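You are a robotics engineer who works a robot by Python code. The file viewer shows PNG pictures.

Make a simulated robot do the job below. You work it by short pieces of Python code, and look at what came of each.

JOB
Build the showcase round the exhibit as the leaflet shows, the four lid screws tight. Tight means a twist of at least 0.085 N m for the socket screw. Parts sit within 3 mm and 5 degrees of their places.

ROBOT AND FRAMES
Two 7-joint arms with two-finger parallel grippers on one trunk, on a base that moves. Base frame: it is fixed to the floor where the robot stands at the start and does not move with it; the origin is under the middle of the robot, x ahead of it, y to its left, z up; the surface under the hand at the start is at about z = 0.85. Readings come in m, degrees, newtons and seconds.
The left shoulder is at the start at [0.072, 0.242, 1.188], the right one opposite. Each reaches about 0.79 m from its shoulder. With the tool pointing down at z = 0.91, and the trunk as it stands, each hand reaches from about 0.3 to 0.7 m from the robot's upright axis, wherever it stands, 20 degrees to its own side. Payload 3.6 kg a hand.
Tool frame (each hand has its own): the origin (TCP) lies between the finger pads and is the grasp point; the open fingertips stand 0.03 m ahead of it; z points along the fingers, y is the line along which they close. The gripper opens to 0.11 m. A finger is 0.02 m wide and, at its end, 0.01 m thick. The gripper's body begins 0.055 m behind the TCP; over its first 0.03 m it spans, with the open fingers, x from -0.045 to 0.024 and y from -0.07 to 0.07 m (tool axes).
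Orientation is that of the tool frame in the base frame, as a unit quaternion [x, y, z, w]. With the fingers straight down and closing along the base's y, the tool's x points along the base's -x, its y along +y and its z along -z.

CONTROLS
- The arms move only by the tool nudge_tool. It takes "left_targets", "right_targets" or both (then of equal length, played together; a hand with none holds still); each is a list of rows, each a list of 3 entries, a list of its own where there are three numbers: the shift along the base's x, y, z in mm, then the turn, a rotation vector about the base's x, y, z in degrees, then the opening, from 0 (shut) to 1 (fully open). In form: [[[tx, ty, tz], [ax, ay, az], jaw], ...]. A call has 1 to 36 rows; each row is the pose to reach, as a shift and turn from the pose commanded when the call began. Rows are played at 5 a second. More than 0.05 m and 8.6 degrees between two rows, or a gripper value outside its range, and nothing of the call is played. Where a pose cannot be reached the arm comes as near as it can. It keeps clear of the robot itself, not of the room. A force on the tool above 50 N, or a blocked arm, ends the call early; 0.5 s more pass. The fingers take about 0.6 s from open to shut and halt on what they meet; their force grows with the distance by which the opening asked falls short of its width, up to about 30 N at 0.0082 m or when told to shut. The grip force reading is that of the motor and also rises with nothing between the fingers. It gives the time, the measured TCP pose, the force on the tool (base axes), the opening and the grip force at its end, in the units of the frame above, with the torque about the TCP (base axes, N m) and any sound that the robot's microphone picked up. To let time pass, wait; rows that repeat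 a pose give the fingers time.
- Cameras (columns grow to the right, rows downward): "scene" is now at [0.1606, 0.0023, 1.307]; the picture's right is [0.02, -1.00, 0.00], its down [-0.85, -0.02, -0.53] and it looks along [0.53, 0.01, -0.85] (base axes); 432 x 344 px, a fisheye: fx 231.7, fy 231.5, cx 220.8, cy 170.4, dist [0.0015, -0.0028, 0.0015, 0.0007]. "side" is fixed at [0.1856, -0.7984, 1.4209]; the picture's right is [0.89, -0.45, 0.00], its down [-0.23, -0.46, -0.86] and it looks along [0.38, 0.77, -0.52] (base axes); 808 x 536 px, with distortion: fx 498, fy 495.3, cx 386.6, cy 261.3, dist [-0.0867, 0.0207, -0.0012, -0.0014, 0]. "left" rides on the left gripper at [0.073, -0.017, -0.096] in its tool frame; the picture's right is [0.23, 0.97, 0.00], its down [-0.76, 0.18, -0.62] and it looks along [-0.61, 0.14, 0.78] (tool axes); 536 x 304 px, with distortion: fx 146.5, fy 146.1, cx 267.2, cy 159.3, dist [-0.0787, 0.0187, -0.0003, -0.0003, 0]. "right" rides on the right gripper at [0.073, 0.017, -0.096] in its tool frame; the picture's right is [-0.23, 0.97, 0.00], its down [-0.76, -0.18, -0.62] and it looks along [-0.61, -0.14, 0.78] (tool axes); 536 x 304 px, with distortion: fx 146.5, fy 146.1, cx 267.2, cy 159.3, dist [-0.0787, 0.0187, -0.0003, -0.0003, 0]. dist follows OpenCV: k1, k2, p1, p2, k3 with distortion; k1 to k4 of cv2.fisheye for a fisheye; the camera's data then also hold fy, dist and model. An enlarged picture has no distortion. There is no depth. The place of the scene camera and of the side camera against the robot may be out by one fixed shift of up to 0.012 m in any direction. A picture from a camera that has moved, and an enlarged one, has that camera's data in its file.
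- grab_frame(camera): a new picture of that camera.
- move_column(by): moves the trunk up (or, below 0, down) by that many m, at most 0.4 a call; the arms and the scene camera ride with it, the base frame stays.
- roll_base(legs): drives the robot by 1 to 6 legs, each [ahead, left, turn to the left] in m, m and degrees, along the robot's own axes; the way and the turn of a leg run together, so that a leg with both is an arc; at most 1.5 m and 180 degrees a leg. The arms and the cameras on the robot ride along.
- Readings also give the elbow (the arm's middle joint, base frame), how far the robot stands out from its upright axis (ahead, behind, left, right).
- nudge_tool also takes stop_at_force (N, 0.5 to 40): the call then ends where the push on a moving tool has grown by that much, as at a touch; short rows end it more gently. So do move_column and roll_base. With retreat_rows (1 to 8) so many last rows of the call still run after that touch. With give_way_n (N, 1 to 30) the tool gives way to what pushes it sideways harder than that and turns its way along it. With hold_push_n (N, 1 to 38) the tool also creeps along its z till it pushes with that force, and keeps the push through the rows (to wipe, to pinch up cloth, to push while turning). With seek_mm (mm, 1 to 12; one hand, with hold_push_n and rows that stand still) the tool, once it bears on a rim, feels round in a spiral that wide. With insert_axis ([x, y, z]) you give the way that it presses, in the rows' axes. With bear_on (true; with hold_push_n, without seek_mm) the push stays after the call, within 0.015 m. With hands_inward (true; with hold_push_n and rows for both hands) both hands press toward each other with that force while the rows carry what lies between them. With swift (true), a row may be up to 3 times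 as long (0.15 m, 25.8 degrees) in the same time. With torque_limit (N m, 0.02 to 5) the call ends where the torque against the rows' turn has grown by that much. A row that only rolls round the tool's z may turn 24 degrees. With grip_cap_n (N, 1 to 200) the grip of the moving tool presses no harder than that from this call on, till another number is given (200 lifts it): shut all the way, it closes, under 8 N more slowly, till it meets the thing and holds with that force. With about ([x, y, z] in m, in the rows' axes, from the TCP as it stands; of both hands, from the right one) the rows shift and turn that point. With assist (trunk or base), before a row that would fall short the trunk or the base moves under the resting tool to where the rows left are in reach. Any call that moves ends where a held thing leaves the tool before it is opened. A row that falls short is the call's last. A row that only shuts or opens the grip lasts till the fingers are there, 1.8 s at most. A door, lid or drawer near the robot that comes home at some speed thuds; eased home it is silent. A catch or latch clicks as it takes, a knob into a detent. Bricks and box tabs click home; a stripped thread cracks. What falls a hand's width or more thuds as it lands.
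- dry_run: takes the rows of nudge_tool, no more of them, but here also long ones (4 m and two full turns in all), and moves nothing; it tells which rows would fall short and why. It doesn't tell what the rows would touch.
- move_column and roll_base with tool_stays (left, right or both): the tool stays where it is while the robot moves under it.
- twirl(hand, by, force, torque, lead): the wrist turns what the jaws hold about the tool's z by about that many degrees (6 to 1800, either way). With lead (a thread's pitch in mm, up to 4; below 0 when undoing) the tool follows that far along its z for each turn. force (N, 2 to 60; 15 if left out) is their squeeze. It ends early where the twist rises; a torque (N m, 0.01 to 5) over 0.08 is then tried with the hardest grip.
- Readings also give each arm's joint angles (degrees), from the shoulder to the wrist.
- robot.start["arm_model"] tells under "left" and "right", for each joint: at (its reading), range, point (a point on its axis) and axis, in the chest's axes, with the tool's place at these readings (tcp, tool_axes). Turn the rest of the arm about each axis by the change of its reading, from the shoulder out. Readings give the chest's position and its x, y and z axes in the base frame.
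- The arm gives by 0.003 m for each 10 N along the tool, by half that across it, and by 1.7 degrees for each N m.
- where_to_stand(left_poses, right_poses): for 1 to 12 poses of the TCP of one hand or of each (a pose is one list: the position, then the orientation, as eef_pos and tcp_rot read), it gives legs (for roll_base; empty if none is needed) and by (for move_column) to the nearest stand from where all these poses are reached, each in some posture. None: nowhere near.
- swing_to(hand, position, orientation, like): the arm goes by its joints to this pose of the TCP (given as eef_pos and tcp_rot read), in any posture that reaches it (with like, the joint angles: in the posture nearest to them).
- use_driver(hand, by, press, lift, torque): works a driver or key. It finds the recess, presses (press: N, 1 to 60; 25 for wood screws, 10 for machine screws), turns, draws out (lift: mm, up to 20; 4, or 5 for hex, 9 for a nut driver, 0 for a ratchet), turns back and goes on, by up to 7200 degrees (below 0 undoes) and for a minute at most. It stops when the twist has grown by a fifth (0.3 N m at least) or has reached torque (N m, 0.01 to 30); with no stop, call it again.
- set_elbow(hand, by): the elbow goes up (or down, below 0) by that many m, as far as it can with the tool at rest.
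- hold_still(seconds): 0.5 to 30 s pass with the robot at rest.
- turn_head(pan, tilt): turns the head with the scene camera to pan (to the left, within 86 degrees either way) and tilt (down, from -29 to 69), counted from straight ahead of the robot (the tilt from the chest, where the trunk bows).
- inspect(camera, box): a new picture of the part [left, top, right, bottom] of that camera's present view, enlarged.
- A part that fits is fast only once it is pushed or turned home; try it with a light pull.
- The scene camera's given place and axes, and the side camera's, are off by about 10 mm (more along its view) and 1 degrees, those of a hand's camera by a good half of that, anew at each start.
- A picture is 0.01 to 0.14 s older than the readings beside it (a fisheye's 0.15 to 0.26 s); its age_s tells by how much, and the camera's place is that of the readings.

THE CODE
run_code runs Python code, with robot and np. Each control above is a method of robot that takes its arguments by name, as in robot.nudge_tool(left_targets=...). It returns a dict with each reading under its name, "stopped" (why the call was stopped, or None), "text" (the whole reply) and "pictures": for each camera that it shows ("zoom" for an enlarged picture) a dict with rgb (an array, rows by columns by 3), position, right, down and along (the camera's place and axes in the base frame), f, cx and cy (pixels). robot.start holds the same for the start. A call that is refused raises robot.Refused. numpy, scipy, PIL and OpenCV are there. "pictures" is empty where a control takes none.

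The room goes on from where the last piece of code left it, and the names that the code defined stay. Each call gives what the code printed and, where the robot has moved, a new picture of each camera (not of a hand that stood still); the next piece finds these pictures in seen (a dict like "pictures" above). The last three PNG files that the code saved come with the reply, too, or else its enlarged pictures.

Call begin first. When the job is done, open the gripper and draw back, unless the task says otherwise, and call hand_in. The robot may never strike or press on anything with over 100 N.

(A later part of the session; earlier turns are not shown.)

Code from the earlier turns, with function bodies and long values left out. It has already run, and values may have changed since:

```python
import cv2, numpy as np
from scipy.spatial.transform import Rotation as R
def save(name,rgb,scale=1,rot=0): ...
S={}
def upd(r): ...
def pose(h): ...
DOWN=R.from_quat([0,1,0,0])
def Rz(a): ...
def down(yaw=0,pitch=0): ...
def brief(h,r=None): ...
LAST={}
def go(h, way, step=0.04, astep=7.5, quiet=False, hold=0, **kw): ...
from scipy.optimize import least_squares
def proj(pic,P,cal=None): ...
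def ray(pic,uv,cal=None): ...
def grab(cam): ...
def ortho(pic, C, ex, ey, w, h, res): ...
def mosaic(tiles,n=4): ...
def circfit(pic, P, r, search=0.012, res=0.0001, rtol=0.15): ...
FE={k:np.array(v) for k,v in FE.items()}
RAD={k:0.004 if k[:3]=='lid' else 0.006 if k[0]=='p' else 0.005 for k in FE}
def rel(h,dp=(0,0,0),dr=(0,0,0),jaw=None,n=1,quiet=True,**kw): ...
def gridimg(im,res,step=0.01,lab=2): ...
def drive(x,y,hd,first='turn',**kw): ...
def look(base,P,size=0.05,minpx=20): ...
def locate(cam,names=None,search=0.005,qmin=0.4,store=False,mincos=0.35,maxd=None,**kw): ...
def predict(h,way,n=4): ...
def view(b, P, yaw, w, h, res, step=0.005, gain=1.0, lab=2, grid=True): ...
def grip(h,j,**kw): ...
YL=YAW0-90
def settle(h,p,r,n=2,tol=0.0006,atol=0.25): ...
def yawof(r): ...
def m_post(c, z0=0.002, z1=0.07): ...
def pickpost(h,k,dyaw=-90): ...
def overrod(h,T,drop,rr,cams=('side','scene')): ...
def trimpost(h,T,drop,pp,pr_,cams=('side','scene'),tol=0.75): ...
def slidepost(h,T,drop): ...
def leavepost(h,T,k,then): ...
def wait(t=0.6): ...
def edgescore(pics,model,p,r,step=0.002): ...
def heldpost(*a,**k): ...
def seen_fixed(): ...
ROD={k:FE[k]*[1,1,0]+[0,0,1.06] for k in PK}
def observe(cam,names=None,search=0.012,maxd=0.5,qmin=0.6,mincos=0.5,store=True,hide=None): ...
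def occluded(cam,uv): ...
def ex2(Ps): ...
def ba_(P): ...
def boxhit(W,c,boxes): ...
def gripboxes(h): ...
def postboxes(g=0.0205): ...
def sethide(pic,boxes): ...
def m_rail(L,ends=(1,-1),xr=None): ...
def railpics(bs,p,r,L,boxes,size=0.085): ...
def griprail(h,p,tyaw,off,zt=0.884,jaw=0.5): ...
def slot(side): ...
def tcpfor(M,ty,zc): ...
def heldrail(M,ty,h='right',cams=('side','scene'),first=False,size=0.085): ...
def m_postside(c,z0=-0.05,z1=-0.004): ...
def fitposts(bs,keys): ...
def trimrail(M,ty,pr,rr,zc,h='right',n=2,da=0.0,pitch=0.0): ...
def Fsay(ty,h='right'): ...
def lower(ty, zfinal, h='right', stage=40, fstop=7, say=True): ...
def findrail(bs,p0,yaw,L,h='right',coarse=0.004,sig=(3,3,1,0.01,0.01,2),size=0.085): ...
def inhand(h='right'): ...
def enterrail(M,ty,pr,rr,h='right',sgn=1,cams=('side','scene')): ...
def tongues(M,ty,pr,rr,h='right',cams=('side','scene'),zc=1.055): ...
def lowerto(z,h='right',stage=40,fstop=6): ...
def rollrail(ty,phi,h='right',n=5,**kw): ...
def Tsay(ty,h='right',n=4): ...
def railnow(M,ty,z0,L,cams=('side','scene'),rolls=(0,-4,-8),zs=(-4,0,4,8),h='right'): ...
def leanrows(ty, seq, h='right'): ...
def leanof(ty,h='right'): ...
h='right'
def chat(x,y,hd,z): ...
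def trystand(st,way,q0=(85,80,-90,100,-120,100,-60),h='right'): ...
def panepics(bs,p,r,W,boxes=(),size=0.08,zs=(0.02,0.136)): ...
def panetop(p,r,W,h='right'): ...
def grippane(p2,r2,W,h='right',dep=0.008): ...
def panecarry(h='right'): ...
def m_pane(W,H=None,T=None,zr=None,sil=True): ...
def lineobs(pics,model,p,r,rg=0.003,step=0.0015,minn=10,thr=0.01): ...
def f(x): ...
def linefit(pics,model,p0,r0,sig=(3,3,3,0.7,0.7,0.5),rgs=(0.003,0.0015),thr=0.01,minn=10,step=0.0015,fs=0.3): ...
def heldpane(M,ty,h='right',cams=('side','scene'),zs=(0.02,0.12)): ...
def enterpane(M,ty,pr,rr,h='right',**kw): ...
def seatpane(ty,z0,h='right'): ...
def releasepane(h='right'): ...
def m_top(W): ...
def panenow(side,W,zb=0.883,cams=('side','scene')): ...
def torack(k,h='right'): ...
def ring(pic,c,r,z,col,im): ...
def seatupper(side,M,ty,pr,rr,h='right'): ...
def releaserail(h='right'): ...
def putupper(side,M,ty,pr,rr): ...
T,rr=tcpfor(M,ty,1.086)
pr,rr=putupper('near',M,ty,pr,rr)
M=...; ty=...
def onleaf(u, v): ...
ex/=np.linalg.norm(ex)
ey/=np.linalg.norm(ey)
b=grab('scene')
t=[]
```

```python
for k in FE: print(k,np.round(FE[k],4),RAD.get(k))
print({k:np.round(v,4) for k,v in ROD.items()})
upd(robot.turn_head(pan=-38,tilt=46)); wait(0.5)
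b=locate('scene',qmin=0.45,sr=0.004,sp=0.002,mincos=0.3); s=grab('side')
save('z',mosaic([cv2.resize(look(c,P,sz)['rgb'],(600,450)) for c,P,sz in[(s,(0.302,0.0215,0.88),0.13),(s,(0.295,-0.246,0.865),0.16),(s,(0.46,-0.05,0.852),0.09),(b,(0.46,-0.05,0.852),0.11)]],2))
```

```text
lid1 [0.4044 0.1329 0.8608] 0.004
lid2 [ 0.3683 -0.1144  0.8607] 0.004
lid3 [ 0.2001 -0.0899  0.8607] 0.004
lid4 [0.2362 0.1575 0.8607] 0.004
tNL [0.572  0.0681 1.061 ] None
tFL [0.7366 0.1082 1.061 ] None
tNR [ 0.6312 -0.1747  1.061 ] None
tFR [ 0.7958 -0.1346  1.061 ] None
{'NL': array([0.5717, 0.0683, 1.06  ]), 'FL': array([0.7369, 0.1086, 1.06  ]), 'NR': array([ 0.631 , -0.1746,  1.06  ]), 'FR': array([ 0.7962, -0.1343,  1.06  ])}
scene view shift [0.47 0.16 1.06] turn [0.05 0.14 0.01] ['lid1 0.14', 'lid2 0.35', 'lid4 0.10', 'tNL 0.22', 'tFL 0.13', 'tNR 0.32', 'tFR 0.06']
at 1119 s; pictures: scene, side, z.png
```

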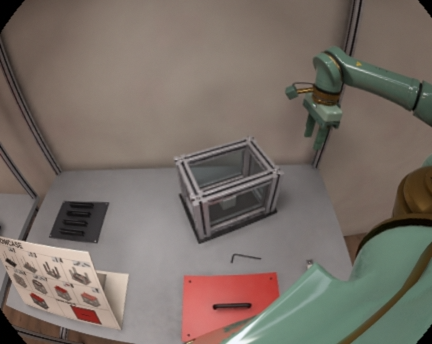

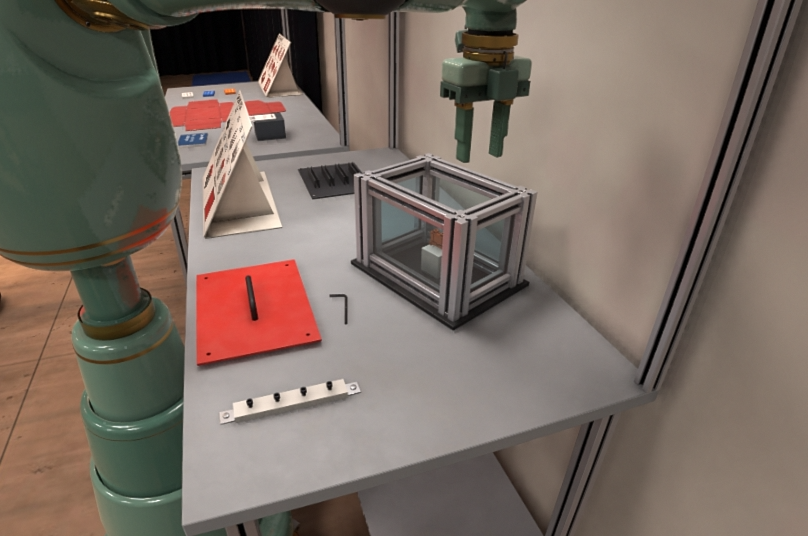

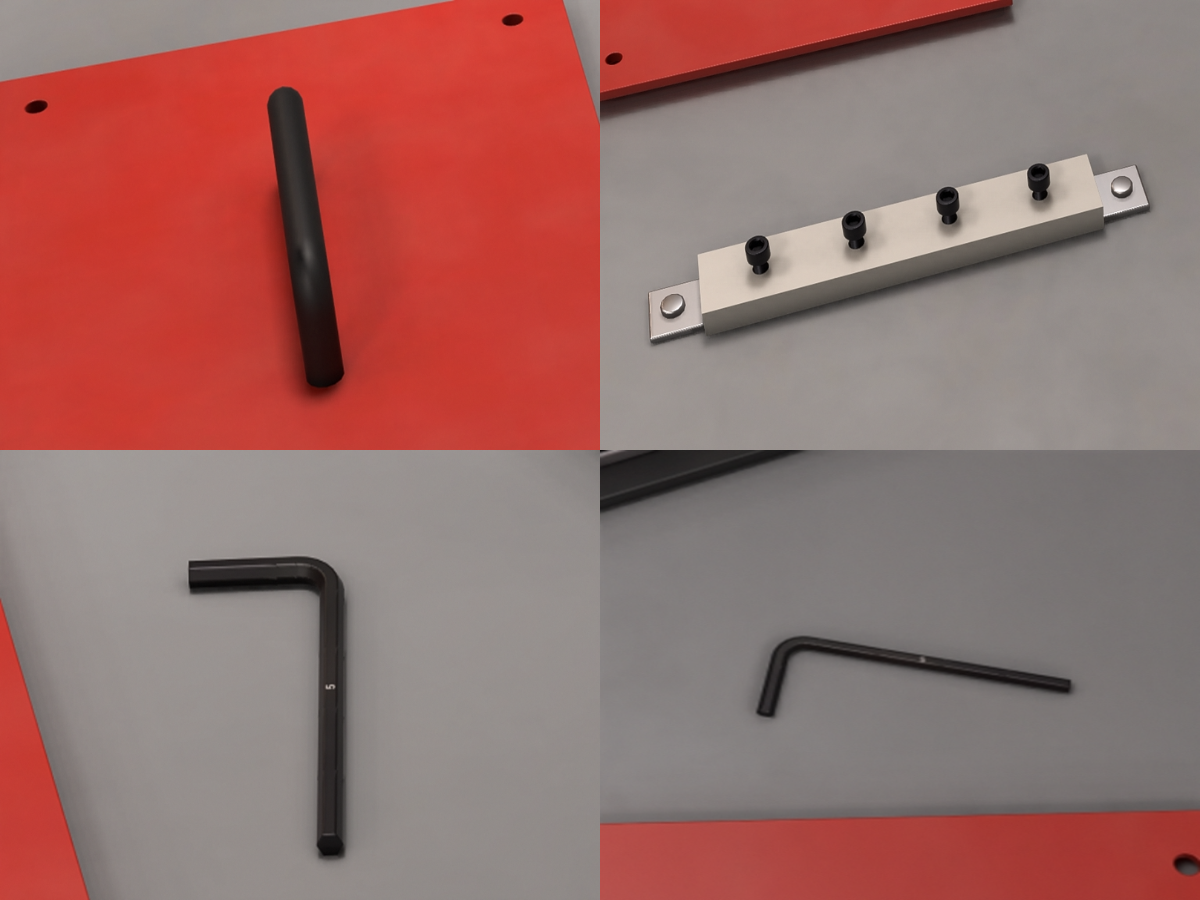

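```python
drive(-0.12,0.10,12,first='move')
upd(robot.move_column(by=1.38-S['chest position'][2])); upd(robot.turn_head(pan=-20,tilt=52)); brief(h); print(S['right_joint angles'])
LC=np.mean([FE['lid%d'%i] for i in(1,2,3,4)],0); d=FE['lid1']-FE['lid2']+FE['lid4']-FE['lid3']; LY=np.degrees(np.arctan2(d[1],d[0])); print(LC,LY)
rr=down(LY-180)
predict(h,[(LC+[0,0,0.2],rr),(LC+[0,0,0.035],rr)])
go(h,[(LC+[0.02,-0.03,0.22],rr,0.35),(LC+[0,0,0.10],rr)],step=0.03); print(S['right_joint angles']); wait(0.5)
b=locate('scene',qmin=0.45,sr=0.004,sp=0.002,mincos=0.3); bh=locate('right',qmin=0.45,mincos=0.3)
ex=Rz(LY).apply([-1,0,0])
save('z',mosaic([gridimg(ortho(look(b,LC+[0,0,0.02],0.15),LC+[0,0,0.02],ex,[0,0,1],0.15,0.06,0.00015),0.00015,0.005),view(bh,LC+[0,0,0.03],LY-90,0.15,0.06,0.00015)],1))
```

```text
base [-0.1208, 0.1018, 12.3] None
right p [ 0.3022 -0.3551  1.1742] z [ 0.002  0.001 -1.   ] yaw -106.2 F [0.4, -0.1, 0.3] T [0.0, 0.0, 0.0] op 0.0445 gf 0.1 stop None
[36.5, 98.0, -43.8, 105.7, -114.7, 95.4, -80.3]
[0.30225556 0.02150923 0.8607246 ] 81.71116613642239
[0.302 0.022 1.061] [  57.   38.  -72.  108. -155.  116.  -43.] err 0.0000 ('wrist', 'NL', 0.222)
[0.302 0.022 0.896] [  42.   30.  -74.   86. -158.   91.  -42.] err 0.0000 ('fore', 'NL', 0.197)
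right p [0.3007 0.0222 0.96  ] z [-0.002 -0.004 -1.   ] yaw -98.4 F [0.6, 0.5, 0.3] T [0.0, 0.01, 0.01] op 0.0386 gf 0.0 stop None
[55.4, 36.0, -83.7, 97.7, -149.7, 94.5, -34.8]
scene view shift [-0.67 -0.52  0.81] turn [0.04 0.06 0.01] ['lid1 0.21', 'lid2 0.18', 'lid3 0.14', 'lid4 0.16', 'tNL 0.57', 'tFL 0.32', 'tNR 0.31', 'tFR 0.14']
right view shift [-0.8   1.16  0.74] turn [ 0.04  0.04 -0.01] ['lid4 0.02']
at 1128 s; pictures: scene, right, left, side, z.png
```

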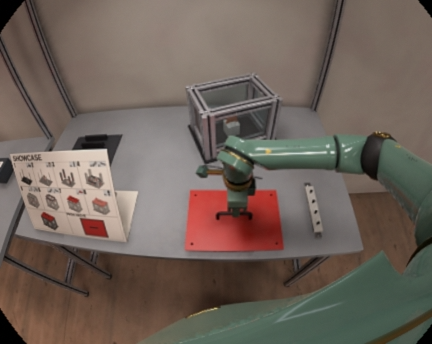

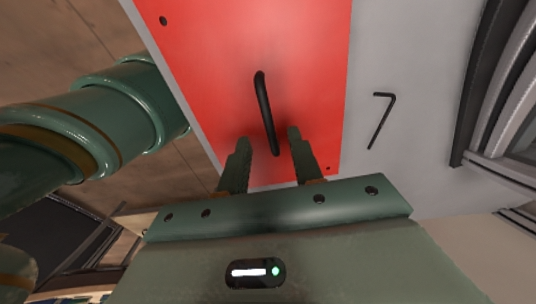

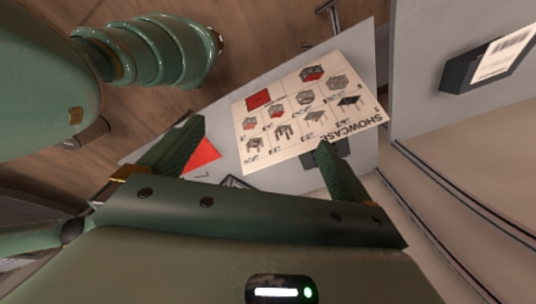

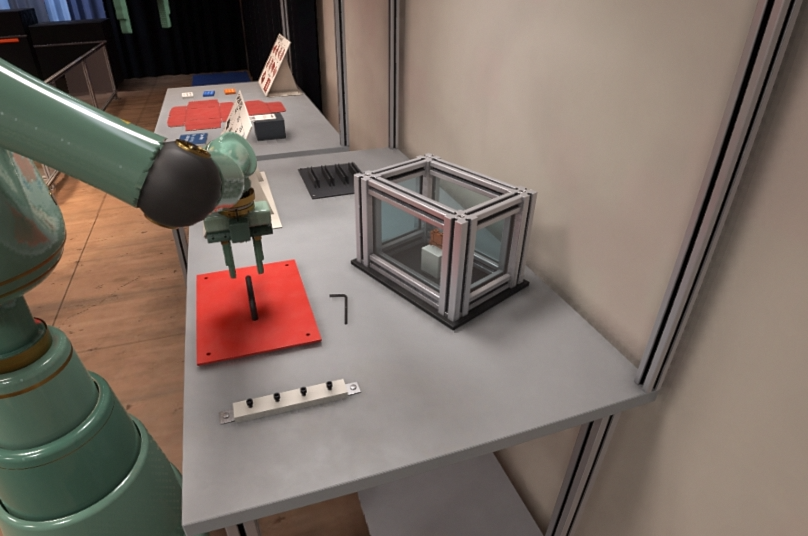

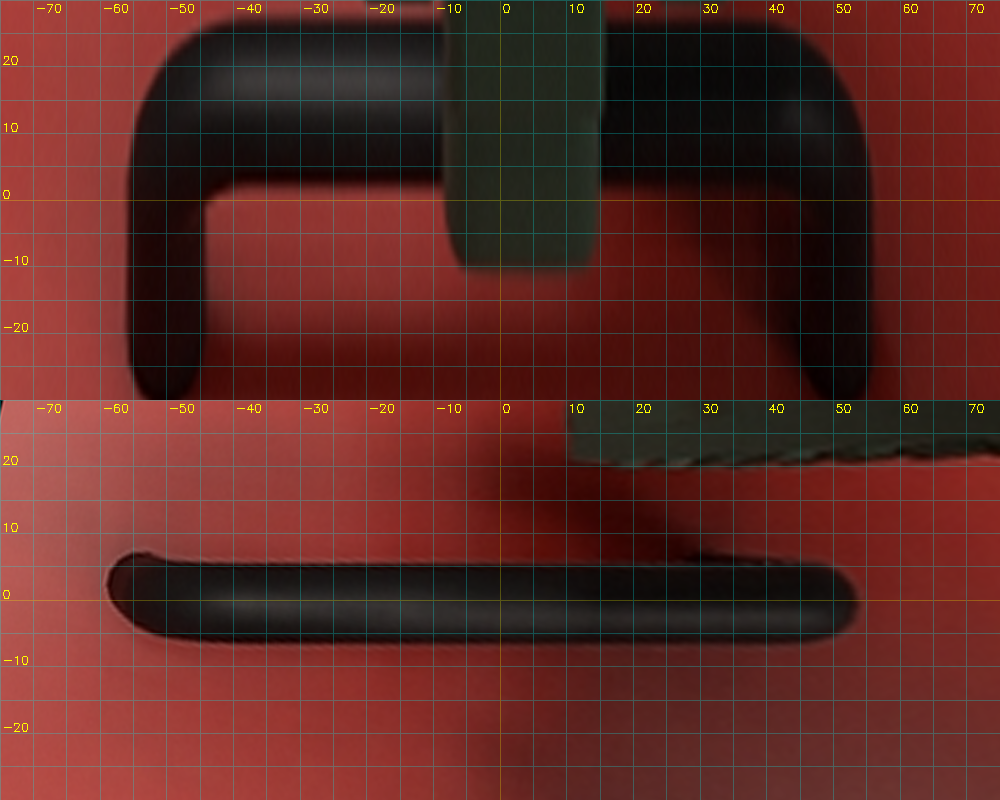

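```python
G=np.array([LC[0]+0.0005,LC[1]-0.0008,0.8975])
go(h,[(G,rr)],step=0.01,stop_at_force=5); settle(h,G,rr,n=1,tol=0.0015,atol=0.5); brief(h)
grip(h,0); Fsay(LY); pg,qg=pose(h)
rel(h,(0,0,12),n=4); Fsay(LY); rel(h,(0,0,60),n=4); Tsay(LY)
s=grab('side'); save('z',look(s,LC+[0,0,0.07],0.3)['rgb'])
```

```text
right p [0.303  0.0191 0.8979] z [-0.    -0.003 -1.   ] yaw -98.4 F [0.7, -0.4, 0.4] T [-0.02, 0.01, -0.02] op 0.0386 gf 0.0 stop None
right p [0.3036 0.0228 0.896 ] z [-0.    -0.003 -1.   ] yaw -98.4 F [0.1, 0.7, 0.4] T [0.01, -0.05, 0.0] op 0.0386 gf 0.1 stop None
right p [0.3033 0.0211 0.8986] z [ 0.001  0.008 -1.   ] yaw -98.3 F [-0.1, -0.4, 0.4] T [-0.02, -0.01, 0.0] op 0.0115 gf 30.3 stop None
F along/across/up [0.24 0.5  0.25] T [0.01 0.02 0.02]
F along/across/up [-0.16  0.29 -4.99] T [ 0.   -0.02  0.01]
F [ 0.11  0.17 -5.06] T [-0.001  0.007 -0.02 ] op 0.0115 gf 29.9
at 1139 s; pictures: scene, right, side, z.png
```

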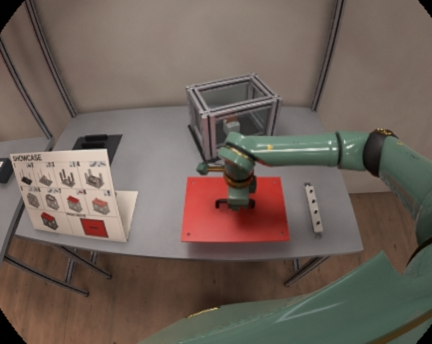

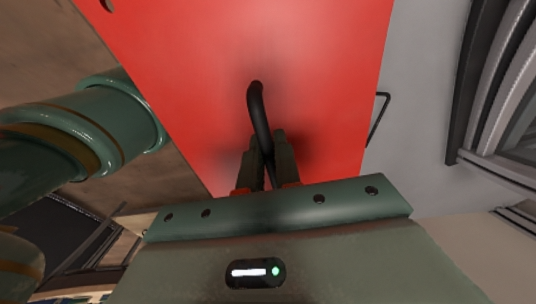

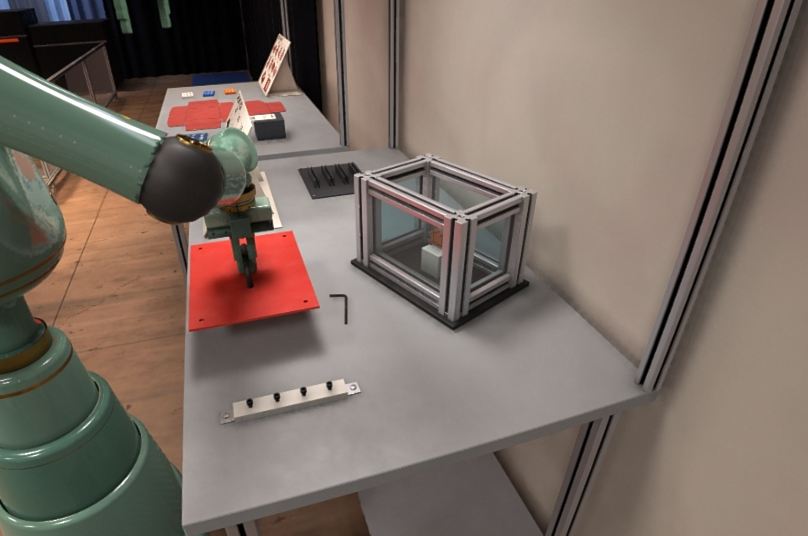

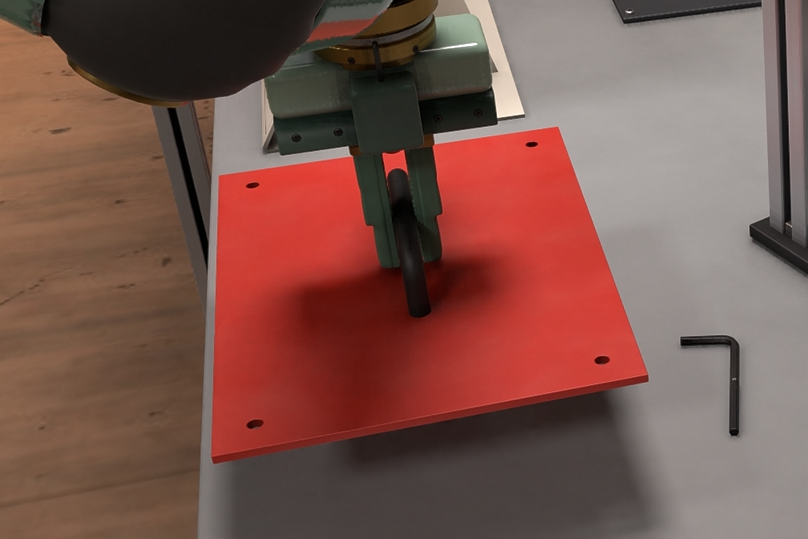

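```python
go(h,[((0.33,0.0,1.10),rr),((0.40,-0.02,1.16),rr)],step=0.025,quiet=True)
upd(robot.move_column(by=0.14)); brief(h); pt,q=pose(h)
ax=q.apply([0,1,0]); sg=1 if (R.from_rotvec(ax*0.1).apply([0,-1,0]))[2]>0 else -1
go(h,[(pt,R.from_rotvec(ax*sg*np.radians(20))*q)],astep=3); print(S['right_joint angles']); wait(0.6)
s=grab('side'); save('z',look(s,pt+[0,0,-0.03],0.28)['rgb'],1.7)
```

```text
right p [ 0.3997 -0.0201  1.2989] z [ 0.  0. -1.] yaw -98.3 F [0.1, -0.5, -3.8] T [0.01, -0.04, -0.04] op 0.0115 gf 30.5 stop None
right p [ 0.3994 -0.0198  1.3002] z [-0.046 -0.338 -0.94 ] yaw -98.1 F [-0.7, -0.8, -5.1] T [0.1, 0.02, -0.02] op 0.0115 gf 30.4 stop None
[97.3, 28.1, -108.4, 81.5, -126.8, 116.7, -57.0]
at 1146 s; pictures: scene, right, left, side, z.png
```

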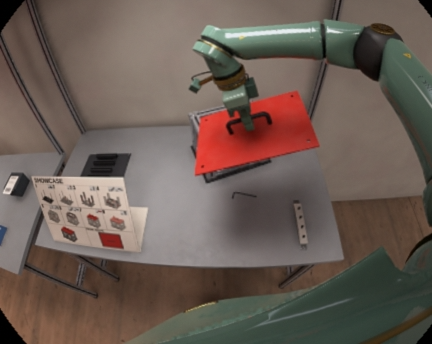

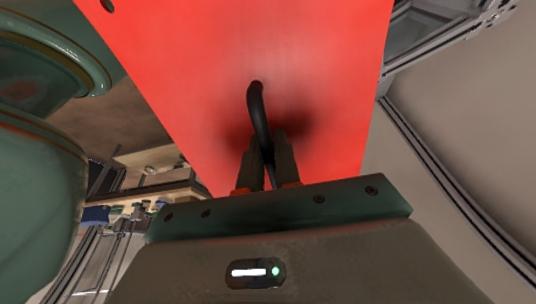

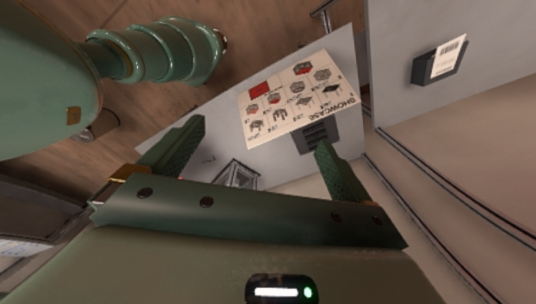

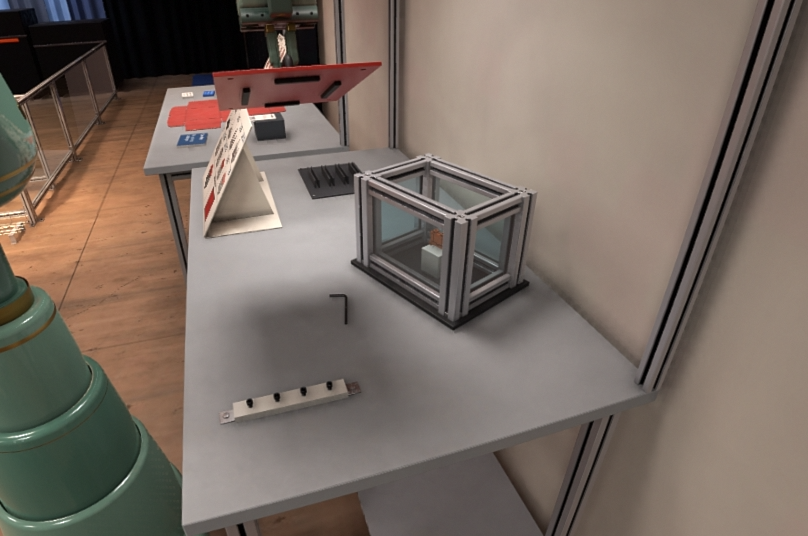

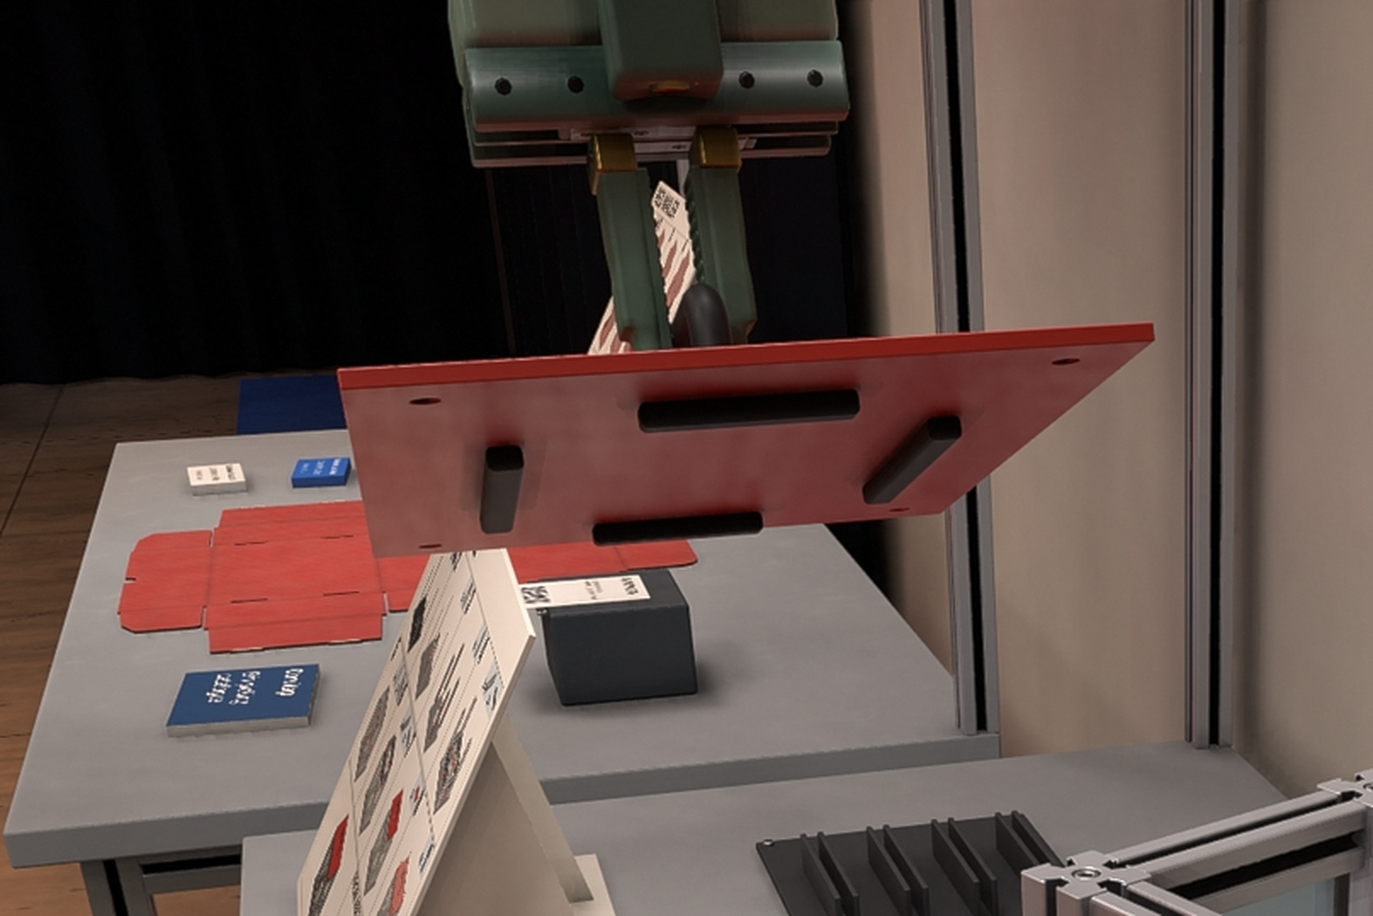

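```python
LT=0.004
def m_lid(sil=False):
    def model(c):
        lo,hi=np.array([-0.145,-0.105,-LT]),np.array([0.145,0.105,0]); segs=[]
        vis=lambda ax,s:(c[ax]>hi[ax]) if s>0 else (c[ax]<lo[ax])
        for ax in range(2):
            u,w=[i for i in range(3) if i!=ax]
            for su in(1,-1):
                for sw in(1,-1):
                    if vis(u,su)==vis(w,sw): continue
                    A=np.zeros(3);B=np.zeros(3); A[ax]=lo[ax]+0.002; B[ax]=hi[ax]-0.002
                    for X in(A,B): X[u]=hi[u] if su>0 else lo[u]; X[w]=hi[w] if sw>0 else lo[w]
                    segs.append((A,B))
        return segs
    return model
HOLD=dict(L=0.29,off=np.array([0,0,0.0368]))
pt,q=pose(h); p0=pt+q.apply(HOLD['off']); r0=q*DOWN.inv()
z=look(s,pt+[0,0,-0.03],0.28)
pr,rr=linefit([z],m_lid(),p0,r0,rgs=(0.004,0.002,0.001),sig=(2,2,2,1,1,1)); print(np.round(r0.inv().apply(pr-p0)*1000,1),np.round((r0.inv()*rr).as_rotvec(degrees=True),2),LAST['fitq'])
im=ortho(z,pr+rr.apply([0,0,-LT]),rr.apply([0,1,0]),rr.apply([1,0,0]),0.22,0.30,0.0003); im2=ortho(z,pr+rr.apply([0,0,-LT-0.008]),rr.apply([0,1,0]),rr.apply([1,0,0]),0.22,0.30,0.0003)
save('z',np.hstack([gridimg(np.clip(i*1.8,0,255).astype(np.uint8),0.0003,0.01) for i in(im,im2)]))
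save('z2',np.clip(look(s,pr+rr.apply([0.10,0.03,-0.008]),0.08)['rgb']*2.0,0,255))
```

```text
[-1.1  0.5 -0.2] [-0.05 -0.71  0.22] n 61 rms 0.13 in 0.95
at 1146 s; pictures: z.png, z2.png
```

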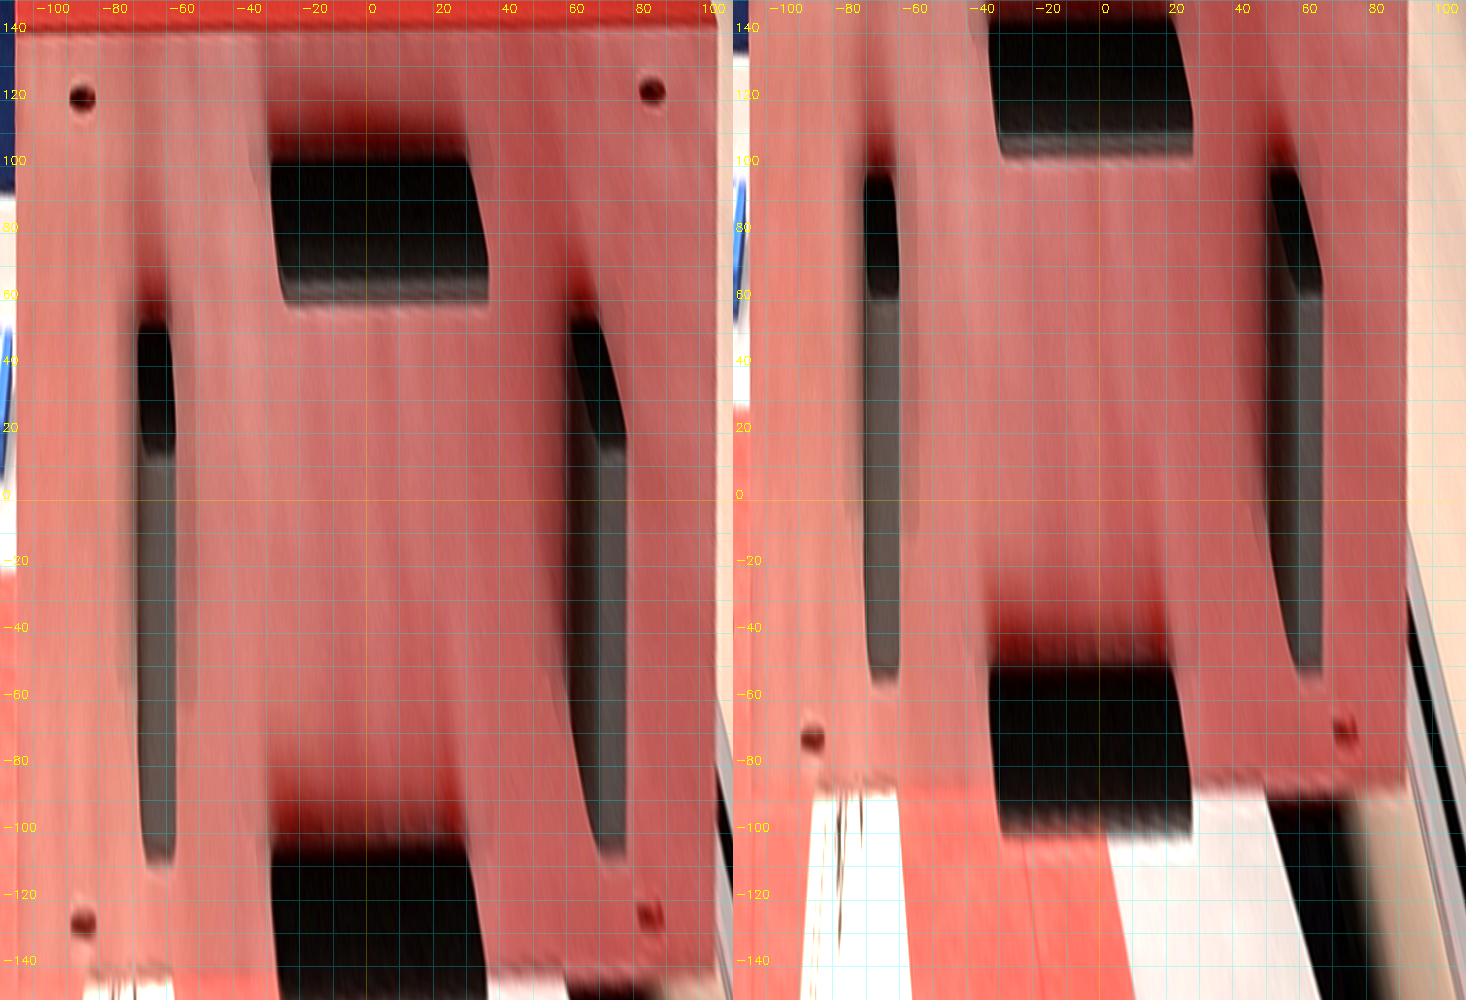

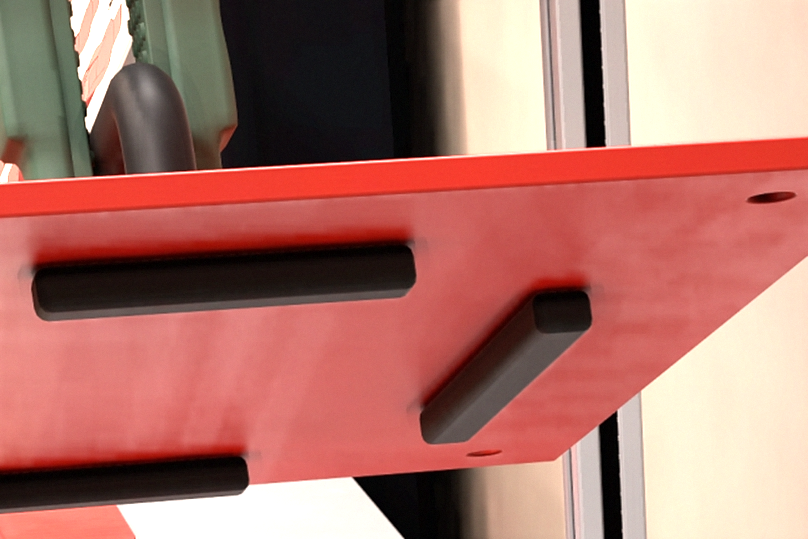

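```python
LT=0.005
go(h,[(pt,down(-98.3))],astep=3,quiet=True); go(h,[((0.36,-0.06,1.28),down(-92))],step=0.025,astep=4,quiet=True)
drive(0.068,0.06,26)
upd(robot.move_column(by=1.44-S['chest position'][2])); upd(robot.turn_head(pan=-36,tilt=42)); brief(h)
M=np.mean([ROD[k] for k in ROD],0); ty=YL; print(M,ty)
def lidpics(b,p,r,boxes):
    return [sethide(look(b,p+r.apply([x,y,0]),0.12),boxes) for x in(0.10,-0.10) for y in(0.065,-0.065)]
def heldlid(h='right',zfix=None,p0=None,r0=None,sigz=0.7):
    wait(0.5); pt,q=pose(h)
    if p0 is None: p0=pt+q.apply(HOLD['off']); r0=q*DOWN.inv()*HOLD.get('rot',Rz(0))
    sig=(3,3,sigz,0.7,0.7,1)
    if zfix is not None: p0=np.r_[p0[:2],zfix]; r0=Rz(yawof(r0)); sig=(3,3,0.01,0.01,0.01,1)
    pics=lidpics(grab('side'),p0,r0,gripboxes(h))
    pr,rr=linefit(pics,m_lid(),p0,r0,rgs=(0.003,0.0015,0.001),sig=sig)
    F=Rz(ty); e=F.inv().apply(pr-M)*1000
    print('along %.2f across %.2f z %.1f | roll %.2f pitch %.2f yaw %.2f | vs read'%(e[0],e[1],pr[2]*1000,*(F.inv()*rr).as_rotvec(degrees=True)),np.round(r0.inv().apply(pr-p0)*1000,1),np.round((r0.inv()*rr).as_rotvec(degrees=True),2),LAST['fitq'])
    return pr,rr
T,rr=tcpfor(M,ty,1.066+0.018)
go(h,[(T+[0,0,0.06],rr),(T,rr)],step=0.02,astep=4); print(S['right_joint angles'])
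pr,rr=heldlid(sigz=1.5)
save('m',mosaic([cv2.resize(i,(600,400)) for i in LAST['ims']],2))
```

```text
base [0.0676, 0.0553, 26.0] None
right p [0.5724 0.0161 1.2023] z [-0.004 -0.002 -1.   ] yaw -78.2 F [0.0, 1.1, -4.9] T [0.0, -0.02, -0.03] op 0.0115 gf 30.2 stop None
[ 0.68395584 -0.03301911  1.06      ] -76.28912844993478
right p [ 0.6847 -0.0347  1.1188] z [-0.001 -0.002 -1.   ] yaw -76.4 F [0.0, -0.5, -5.5] T [-0.03, 0.01, 0.0] op 0.0115 gf 30.0 stop None
[80.1, 46.1, -97.2, 71.8, -118.2, 87.6, -76.9]
along 4.92 across -1.24 z 1083.8 | roll -0.27 pitch -0.30 yaw 0.57 | vs read [ 2.9 -1.6  1.7] [-0.18 -0.23  0.63] n 75 rms 0.05 in 1.00
at 1160 s; pictures: scene, right, left, side, m.png
```

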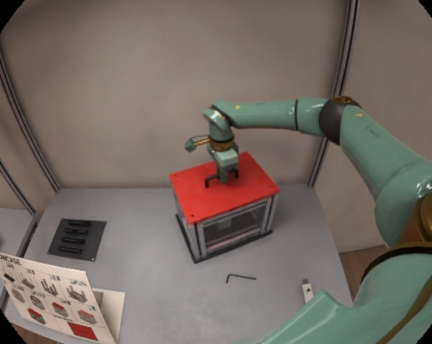

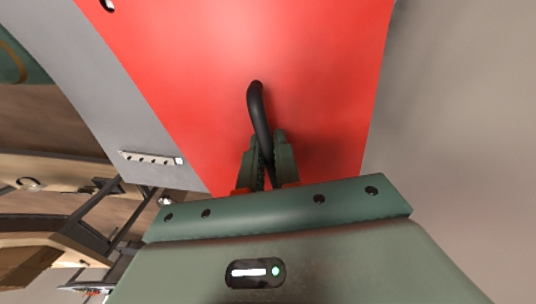

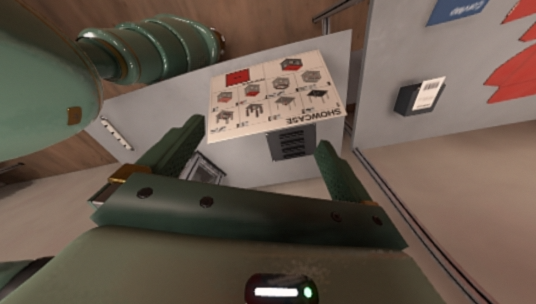

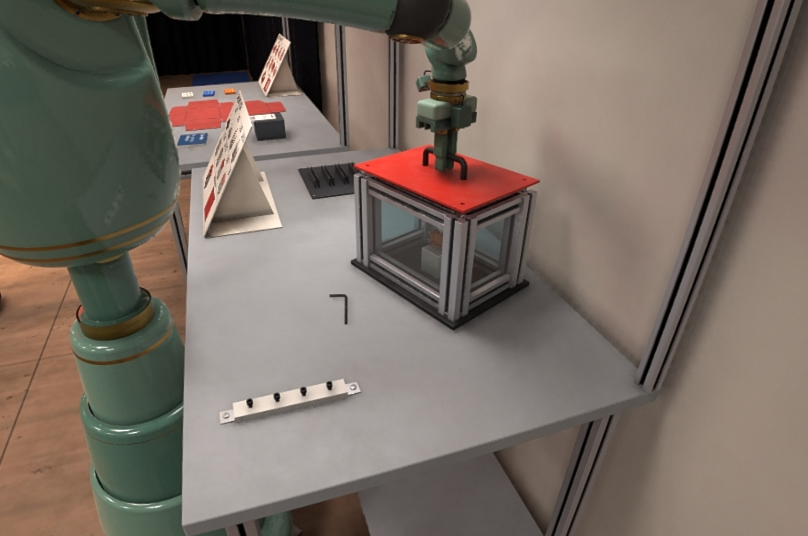

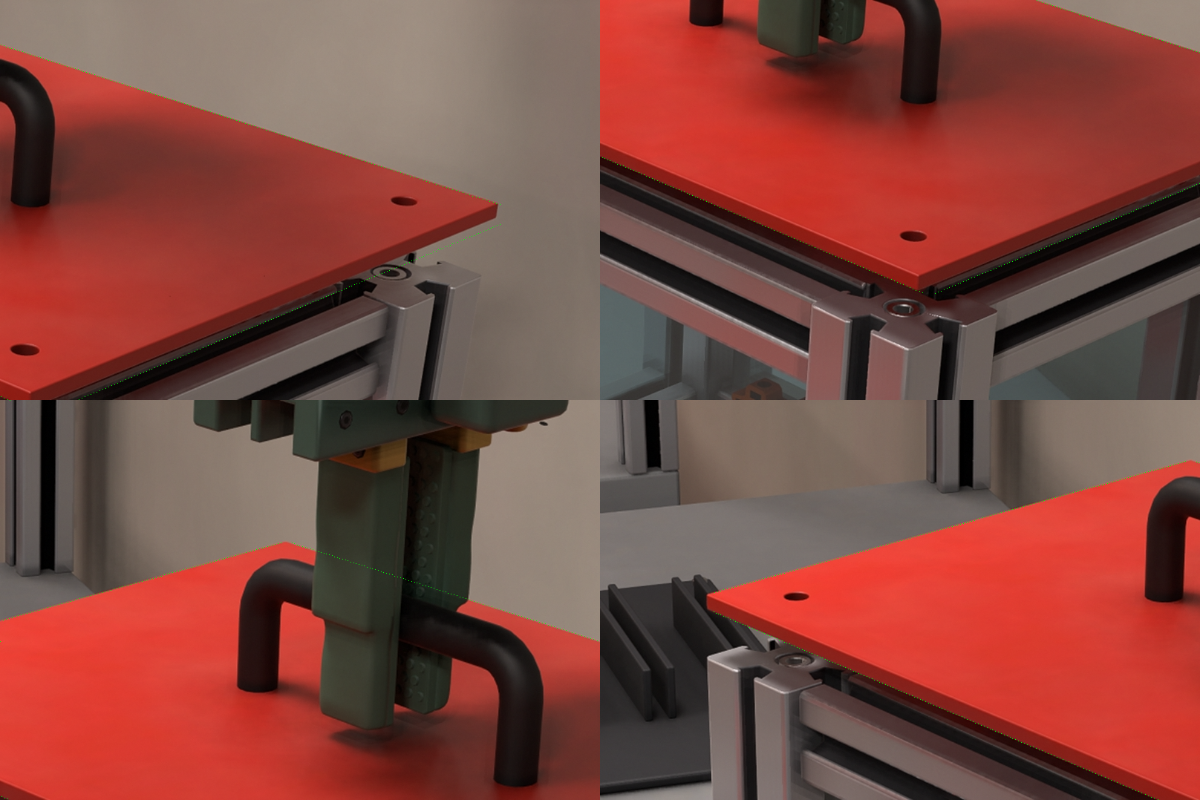

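```python
def redpic(z):
    a=z['rgb'].astype(np.float32); red=np.clip((a[...,0]-a[...,1]*1.25)/(a[...,0]+8),0,0.45)/0.45
    z2={k:v for k,v in z.items() if k not in('L','G')}; g=np.exp(3.5+1.5*red)-12; z2['rgb']=np.stack([g]*3,-1); return z2
HOLES=[np.array([x,y,0.]) for x in(0.125,-0.125) for y in(0.085,-0.085)]
def lidholes(b,p,r,search=0.004):
    out=[];t=[]
    for Hh in HOLES:
        P=p+r.apply(Hh); z=look(b,P,0.03); X,rad,qq,im=circfit(z,P,0.004,search); t.append(cv2.resize(im,(250,250)))
        if X is not None and qq>0.5 and abs(rad/0.004-1)<0.15: out.append((Hh,z,proj(z,X),X))
    LAST['tiles']=t; return out
def heldlid(h='right',zfix=None,p0=None,r0=None,sigz=1.0):
    wait(0.5); pt,q=pose(h)
    if p0 is None: p0=pt+q.apply(HOLD['off']); r0=q*DOWN.inv()*HOLD.get('rot',Rz(0))
    sig=(3,3,sigz,0.7,0.7,1)
    if zfix is not None: p0=np.r_[p0[:2],zfix]; r0=Rz(yawof(r0)); sig=(3,3,0.01,0.01,0.01,1)
    s=grab('side'); pics=[redpic(z) for z in lidpics(s,p0,r0,gripboxes(h))]
    pr,rr=linefit(pics,m_lid(),p0,r0,rgs=(0.004,0.0015,0.001),sig=sig)
    F=Rz(ty); e=F.inv().apply(pr-M)*1000
    print('edges along %.2f across %.2f z %.1f | roll %.2f pitch %.2f yaw %.2f | vs read'%(e[0],e[1],pr[2]*1000,*(F.inv()*rr).as_rotvec(degrees=True)),np.round(r0.inv().apply(pr-p0)*1000,1),np.round((r0.inv()*rr).as_rotvec(degrees=True),2),LAST['fitq'])
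    ho=lidholes(s,pr,rr); print('holes vs edges',[np.round(F.inv().apply(X-pr-rr.apply(Hh))[:2]*1000,2).tolist() for Hh,z,uv,X in ho])
    return pr,rr
pr,rr=heldlid(sigz=1.5)
save('m',mosaic([cv2.resize(i,(400,266)) for i in LAST['ims']]+LAST['tiles'],4))
```

```text
edges along 2.47 across -4.39 z 1083.7 | roll 0.52 pitch -0.71 yaw -0.41 | vs read [ 0.5 -4.7  1.6] [ 0.61 -0.64 -0.35] n 72 rms 0.14 in 0.96
holes vs edges [[0.74, 1.21], [-0.25, 5.13], [-1.14, 3.72]]
at 1160 s; pictures: scene, side, m.png
```

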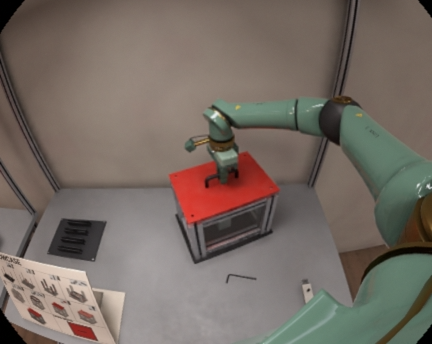

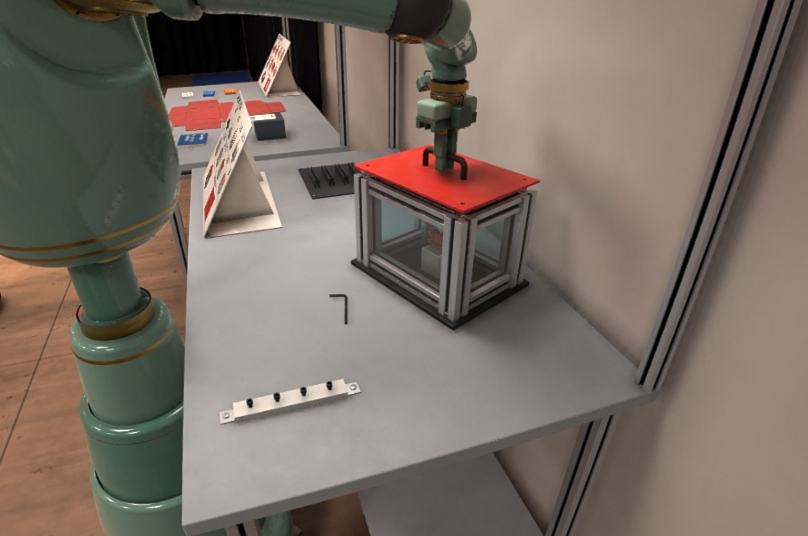

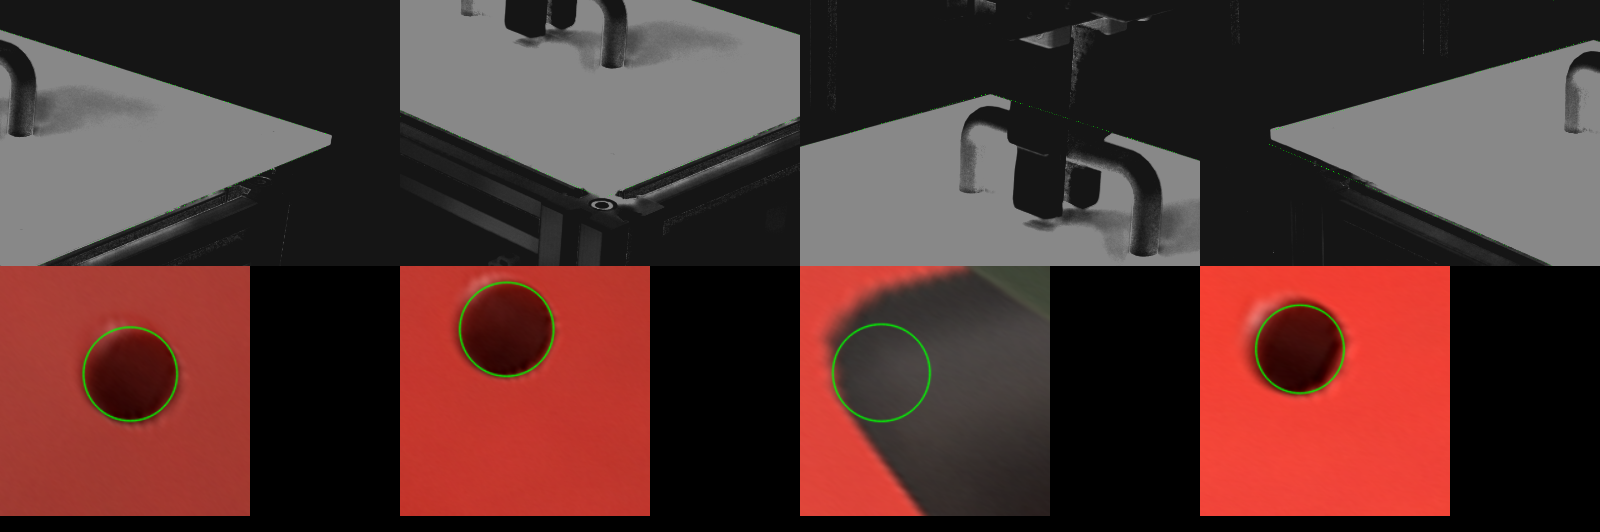

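```python
def m_lidfar(c):
    sx,sy=-np.sign(c[0]),-np.sign(c[1])
    return [(np.array([-0.14,sy*0.105,0]),np.array([0.14,sy*0.105,0])),(np.array([sx*0.145,-0.1,0]),np.array([sx*0.145,0.1,0]))]
def heldlid(h='right',zfix=None,p0=None,r0=None,sigz=1.0,head=True):
    wait(0.5); pt,q=pose(h)
    if p0 is None: p0=pt+q.apply(HOLD['off']); r0=q*DOWN.inv()*HOLD.get('rot',Rz(0))
    sig=(2,2,sigz,0.7,0.7,1)
    if zfix is not None: p0=np.r_[p0[:2],zfix]; r0=Rz(yawof(r0)); sig=(4,4,0.05,0.02,0.02,1)
    sg=np.r_[np.array(sig[:3])/1000,np.radians(sig[3:])]; PZ=lambda x:(p0+r0.apply(x[:3]),r0*R.from_rotvec(x[3:]))
    s=grab('side'); pics=lidpics(s,p0,r0,gripboxes(h)); x=np.zeros(6)
    ho=lidholes(s,p0,r0,0.006); t=LAST['tiles']; hh=[]
    if head: hh=lidholes(grab('scene'),p0,r0,0.006); t=t+LAST['tiles']
    for rg in(0.003,0.001):
        ob=lineobs(pics,m_lidfar,*PZ(x),rg=rg)
        def f(x):
            p,r=PZ(x[:6]); e=np.array([((proj(o['pic'],p+r.apply(o['P']))-o['E'])@o['n'])/o['k']*1000 for o in ob]); LAST['e']=e
            res=[np.sign(e)*np.sqrt(np.log1p((e/0.3)**2))*0.7,x[:6]/sg,x[6:]/0.0012]; eh=[]
            for L_,sh in((ho,np.zeros(3)),(hh,x[6:])):
                for Hh,z,uv,X in L_:
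                    c,d=ray(z,uv); v=np.cross(p+r.apply(Hh)-c-sh,d)*1000; eh.append(np.linalg.norm(v)); res.append(v/0.15/np.sqrt(np.sqrt(1+(np.linalg.norm(v)/0.4)**2)))
            LAST['eh']=eh; return np.concatenate(res)
        xs=least_squares(f,np.r_[x,0,0,0],x_scale=np.r_[[0.001]*3,[0.01]*3,[0.001]*3]).x; f(xs); x=xs[:6]
    pr,rr=PZ(x); F=Rz(ty); e=F.inv().apply(pr-M)*1000; LAST['tiles']=t
    print('along %.2f across %.2f z %.1f | roll %.2f pitch %.2f yaw %.2f | vs read'%(e[0],e[1],pr[2]*1000,*(F.inv()*rr).as_rotvec(degrees=True)),np.round(x[:3]*1000,1),np.round(np.degrees(x[3:]),2),'edge rms %.2f'%np.sqrt(np.median(LAST['e']**2)),'holes',np.round(LAST['eh'],2),'head shift',np.round(xs[6:]*1000,1))
    return pr,rr
pr,rr=heldlid(); pr,rr=heldlid(head=False); pr,rr=heldlid()
```

```text
along 0.94 across 0.23 z 1082.8 | roll -0.12 pitch -0.60 yaw 0.09 | vs read [-0.9 -0.1  0.7] [-0.03 -0.53  0.15] edge rms 0.03 holes [0.09 0.07 0.02 0.05 0.08 0.05 0.05] head shift [-1.   0.7 -0.1]
along 0.84 across 0.31 z 1082.7 | roll -0.10 pitch -0.59 yaw 0.10 | vs read [-1.  -0.1  0.6] [-0.01 -0.52  0.16] edge rms 0.03 holes [0.07 0.02 0.04] head shift [0. 0. 0.]
along 0.89 across 0.29 z 1082.7 | roll -0.12 pitch -0.59 yaw 0.09 | vs read [-1.  -0.1  0.7] [-0.03 -0.52  0.16] edge rms 0.03 holes [0.08 0.06 0.02 0.04 0.07 0.05 0.05] head shift [-1.   0.7 -0.1]
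at 1162 s; pictures: scene, side, 3403_zoom.png, 3404_zoom.png, 3405_zoom.png
```

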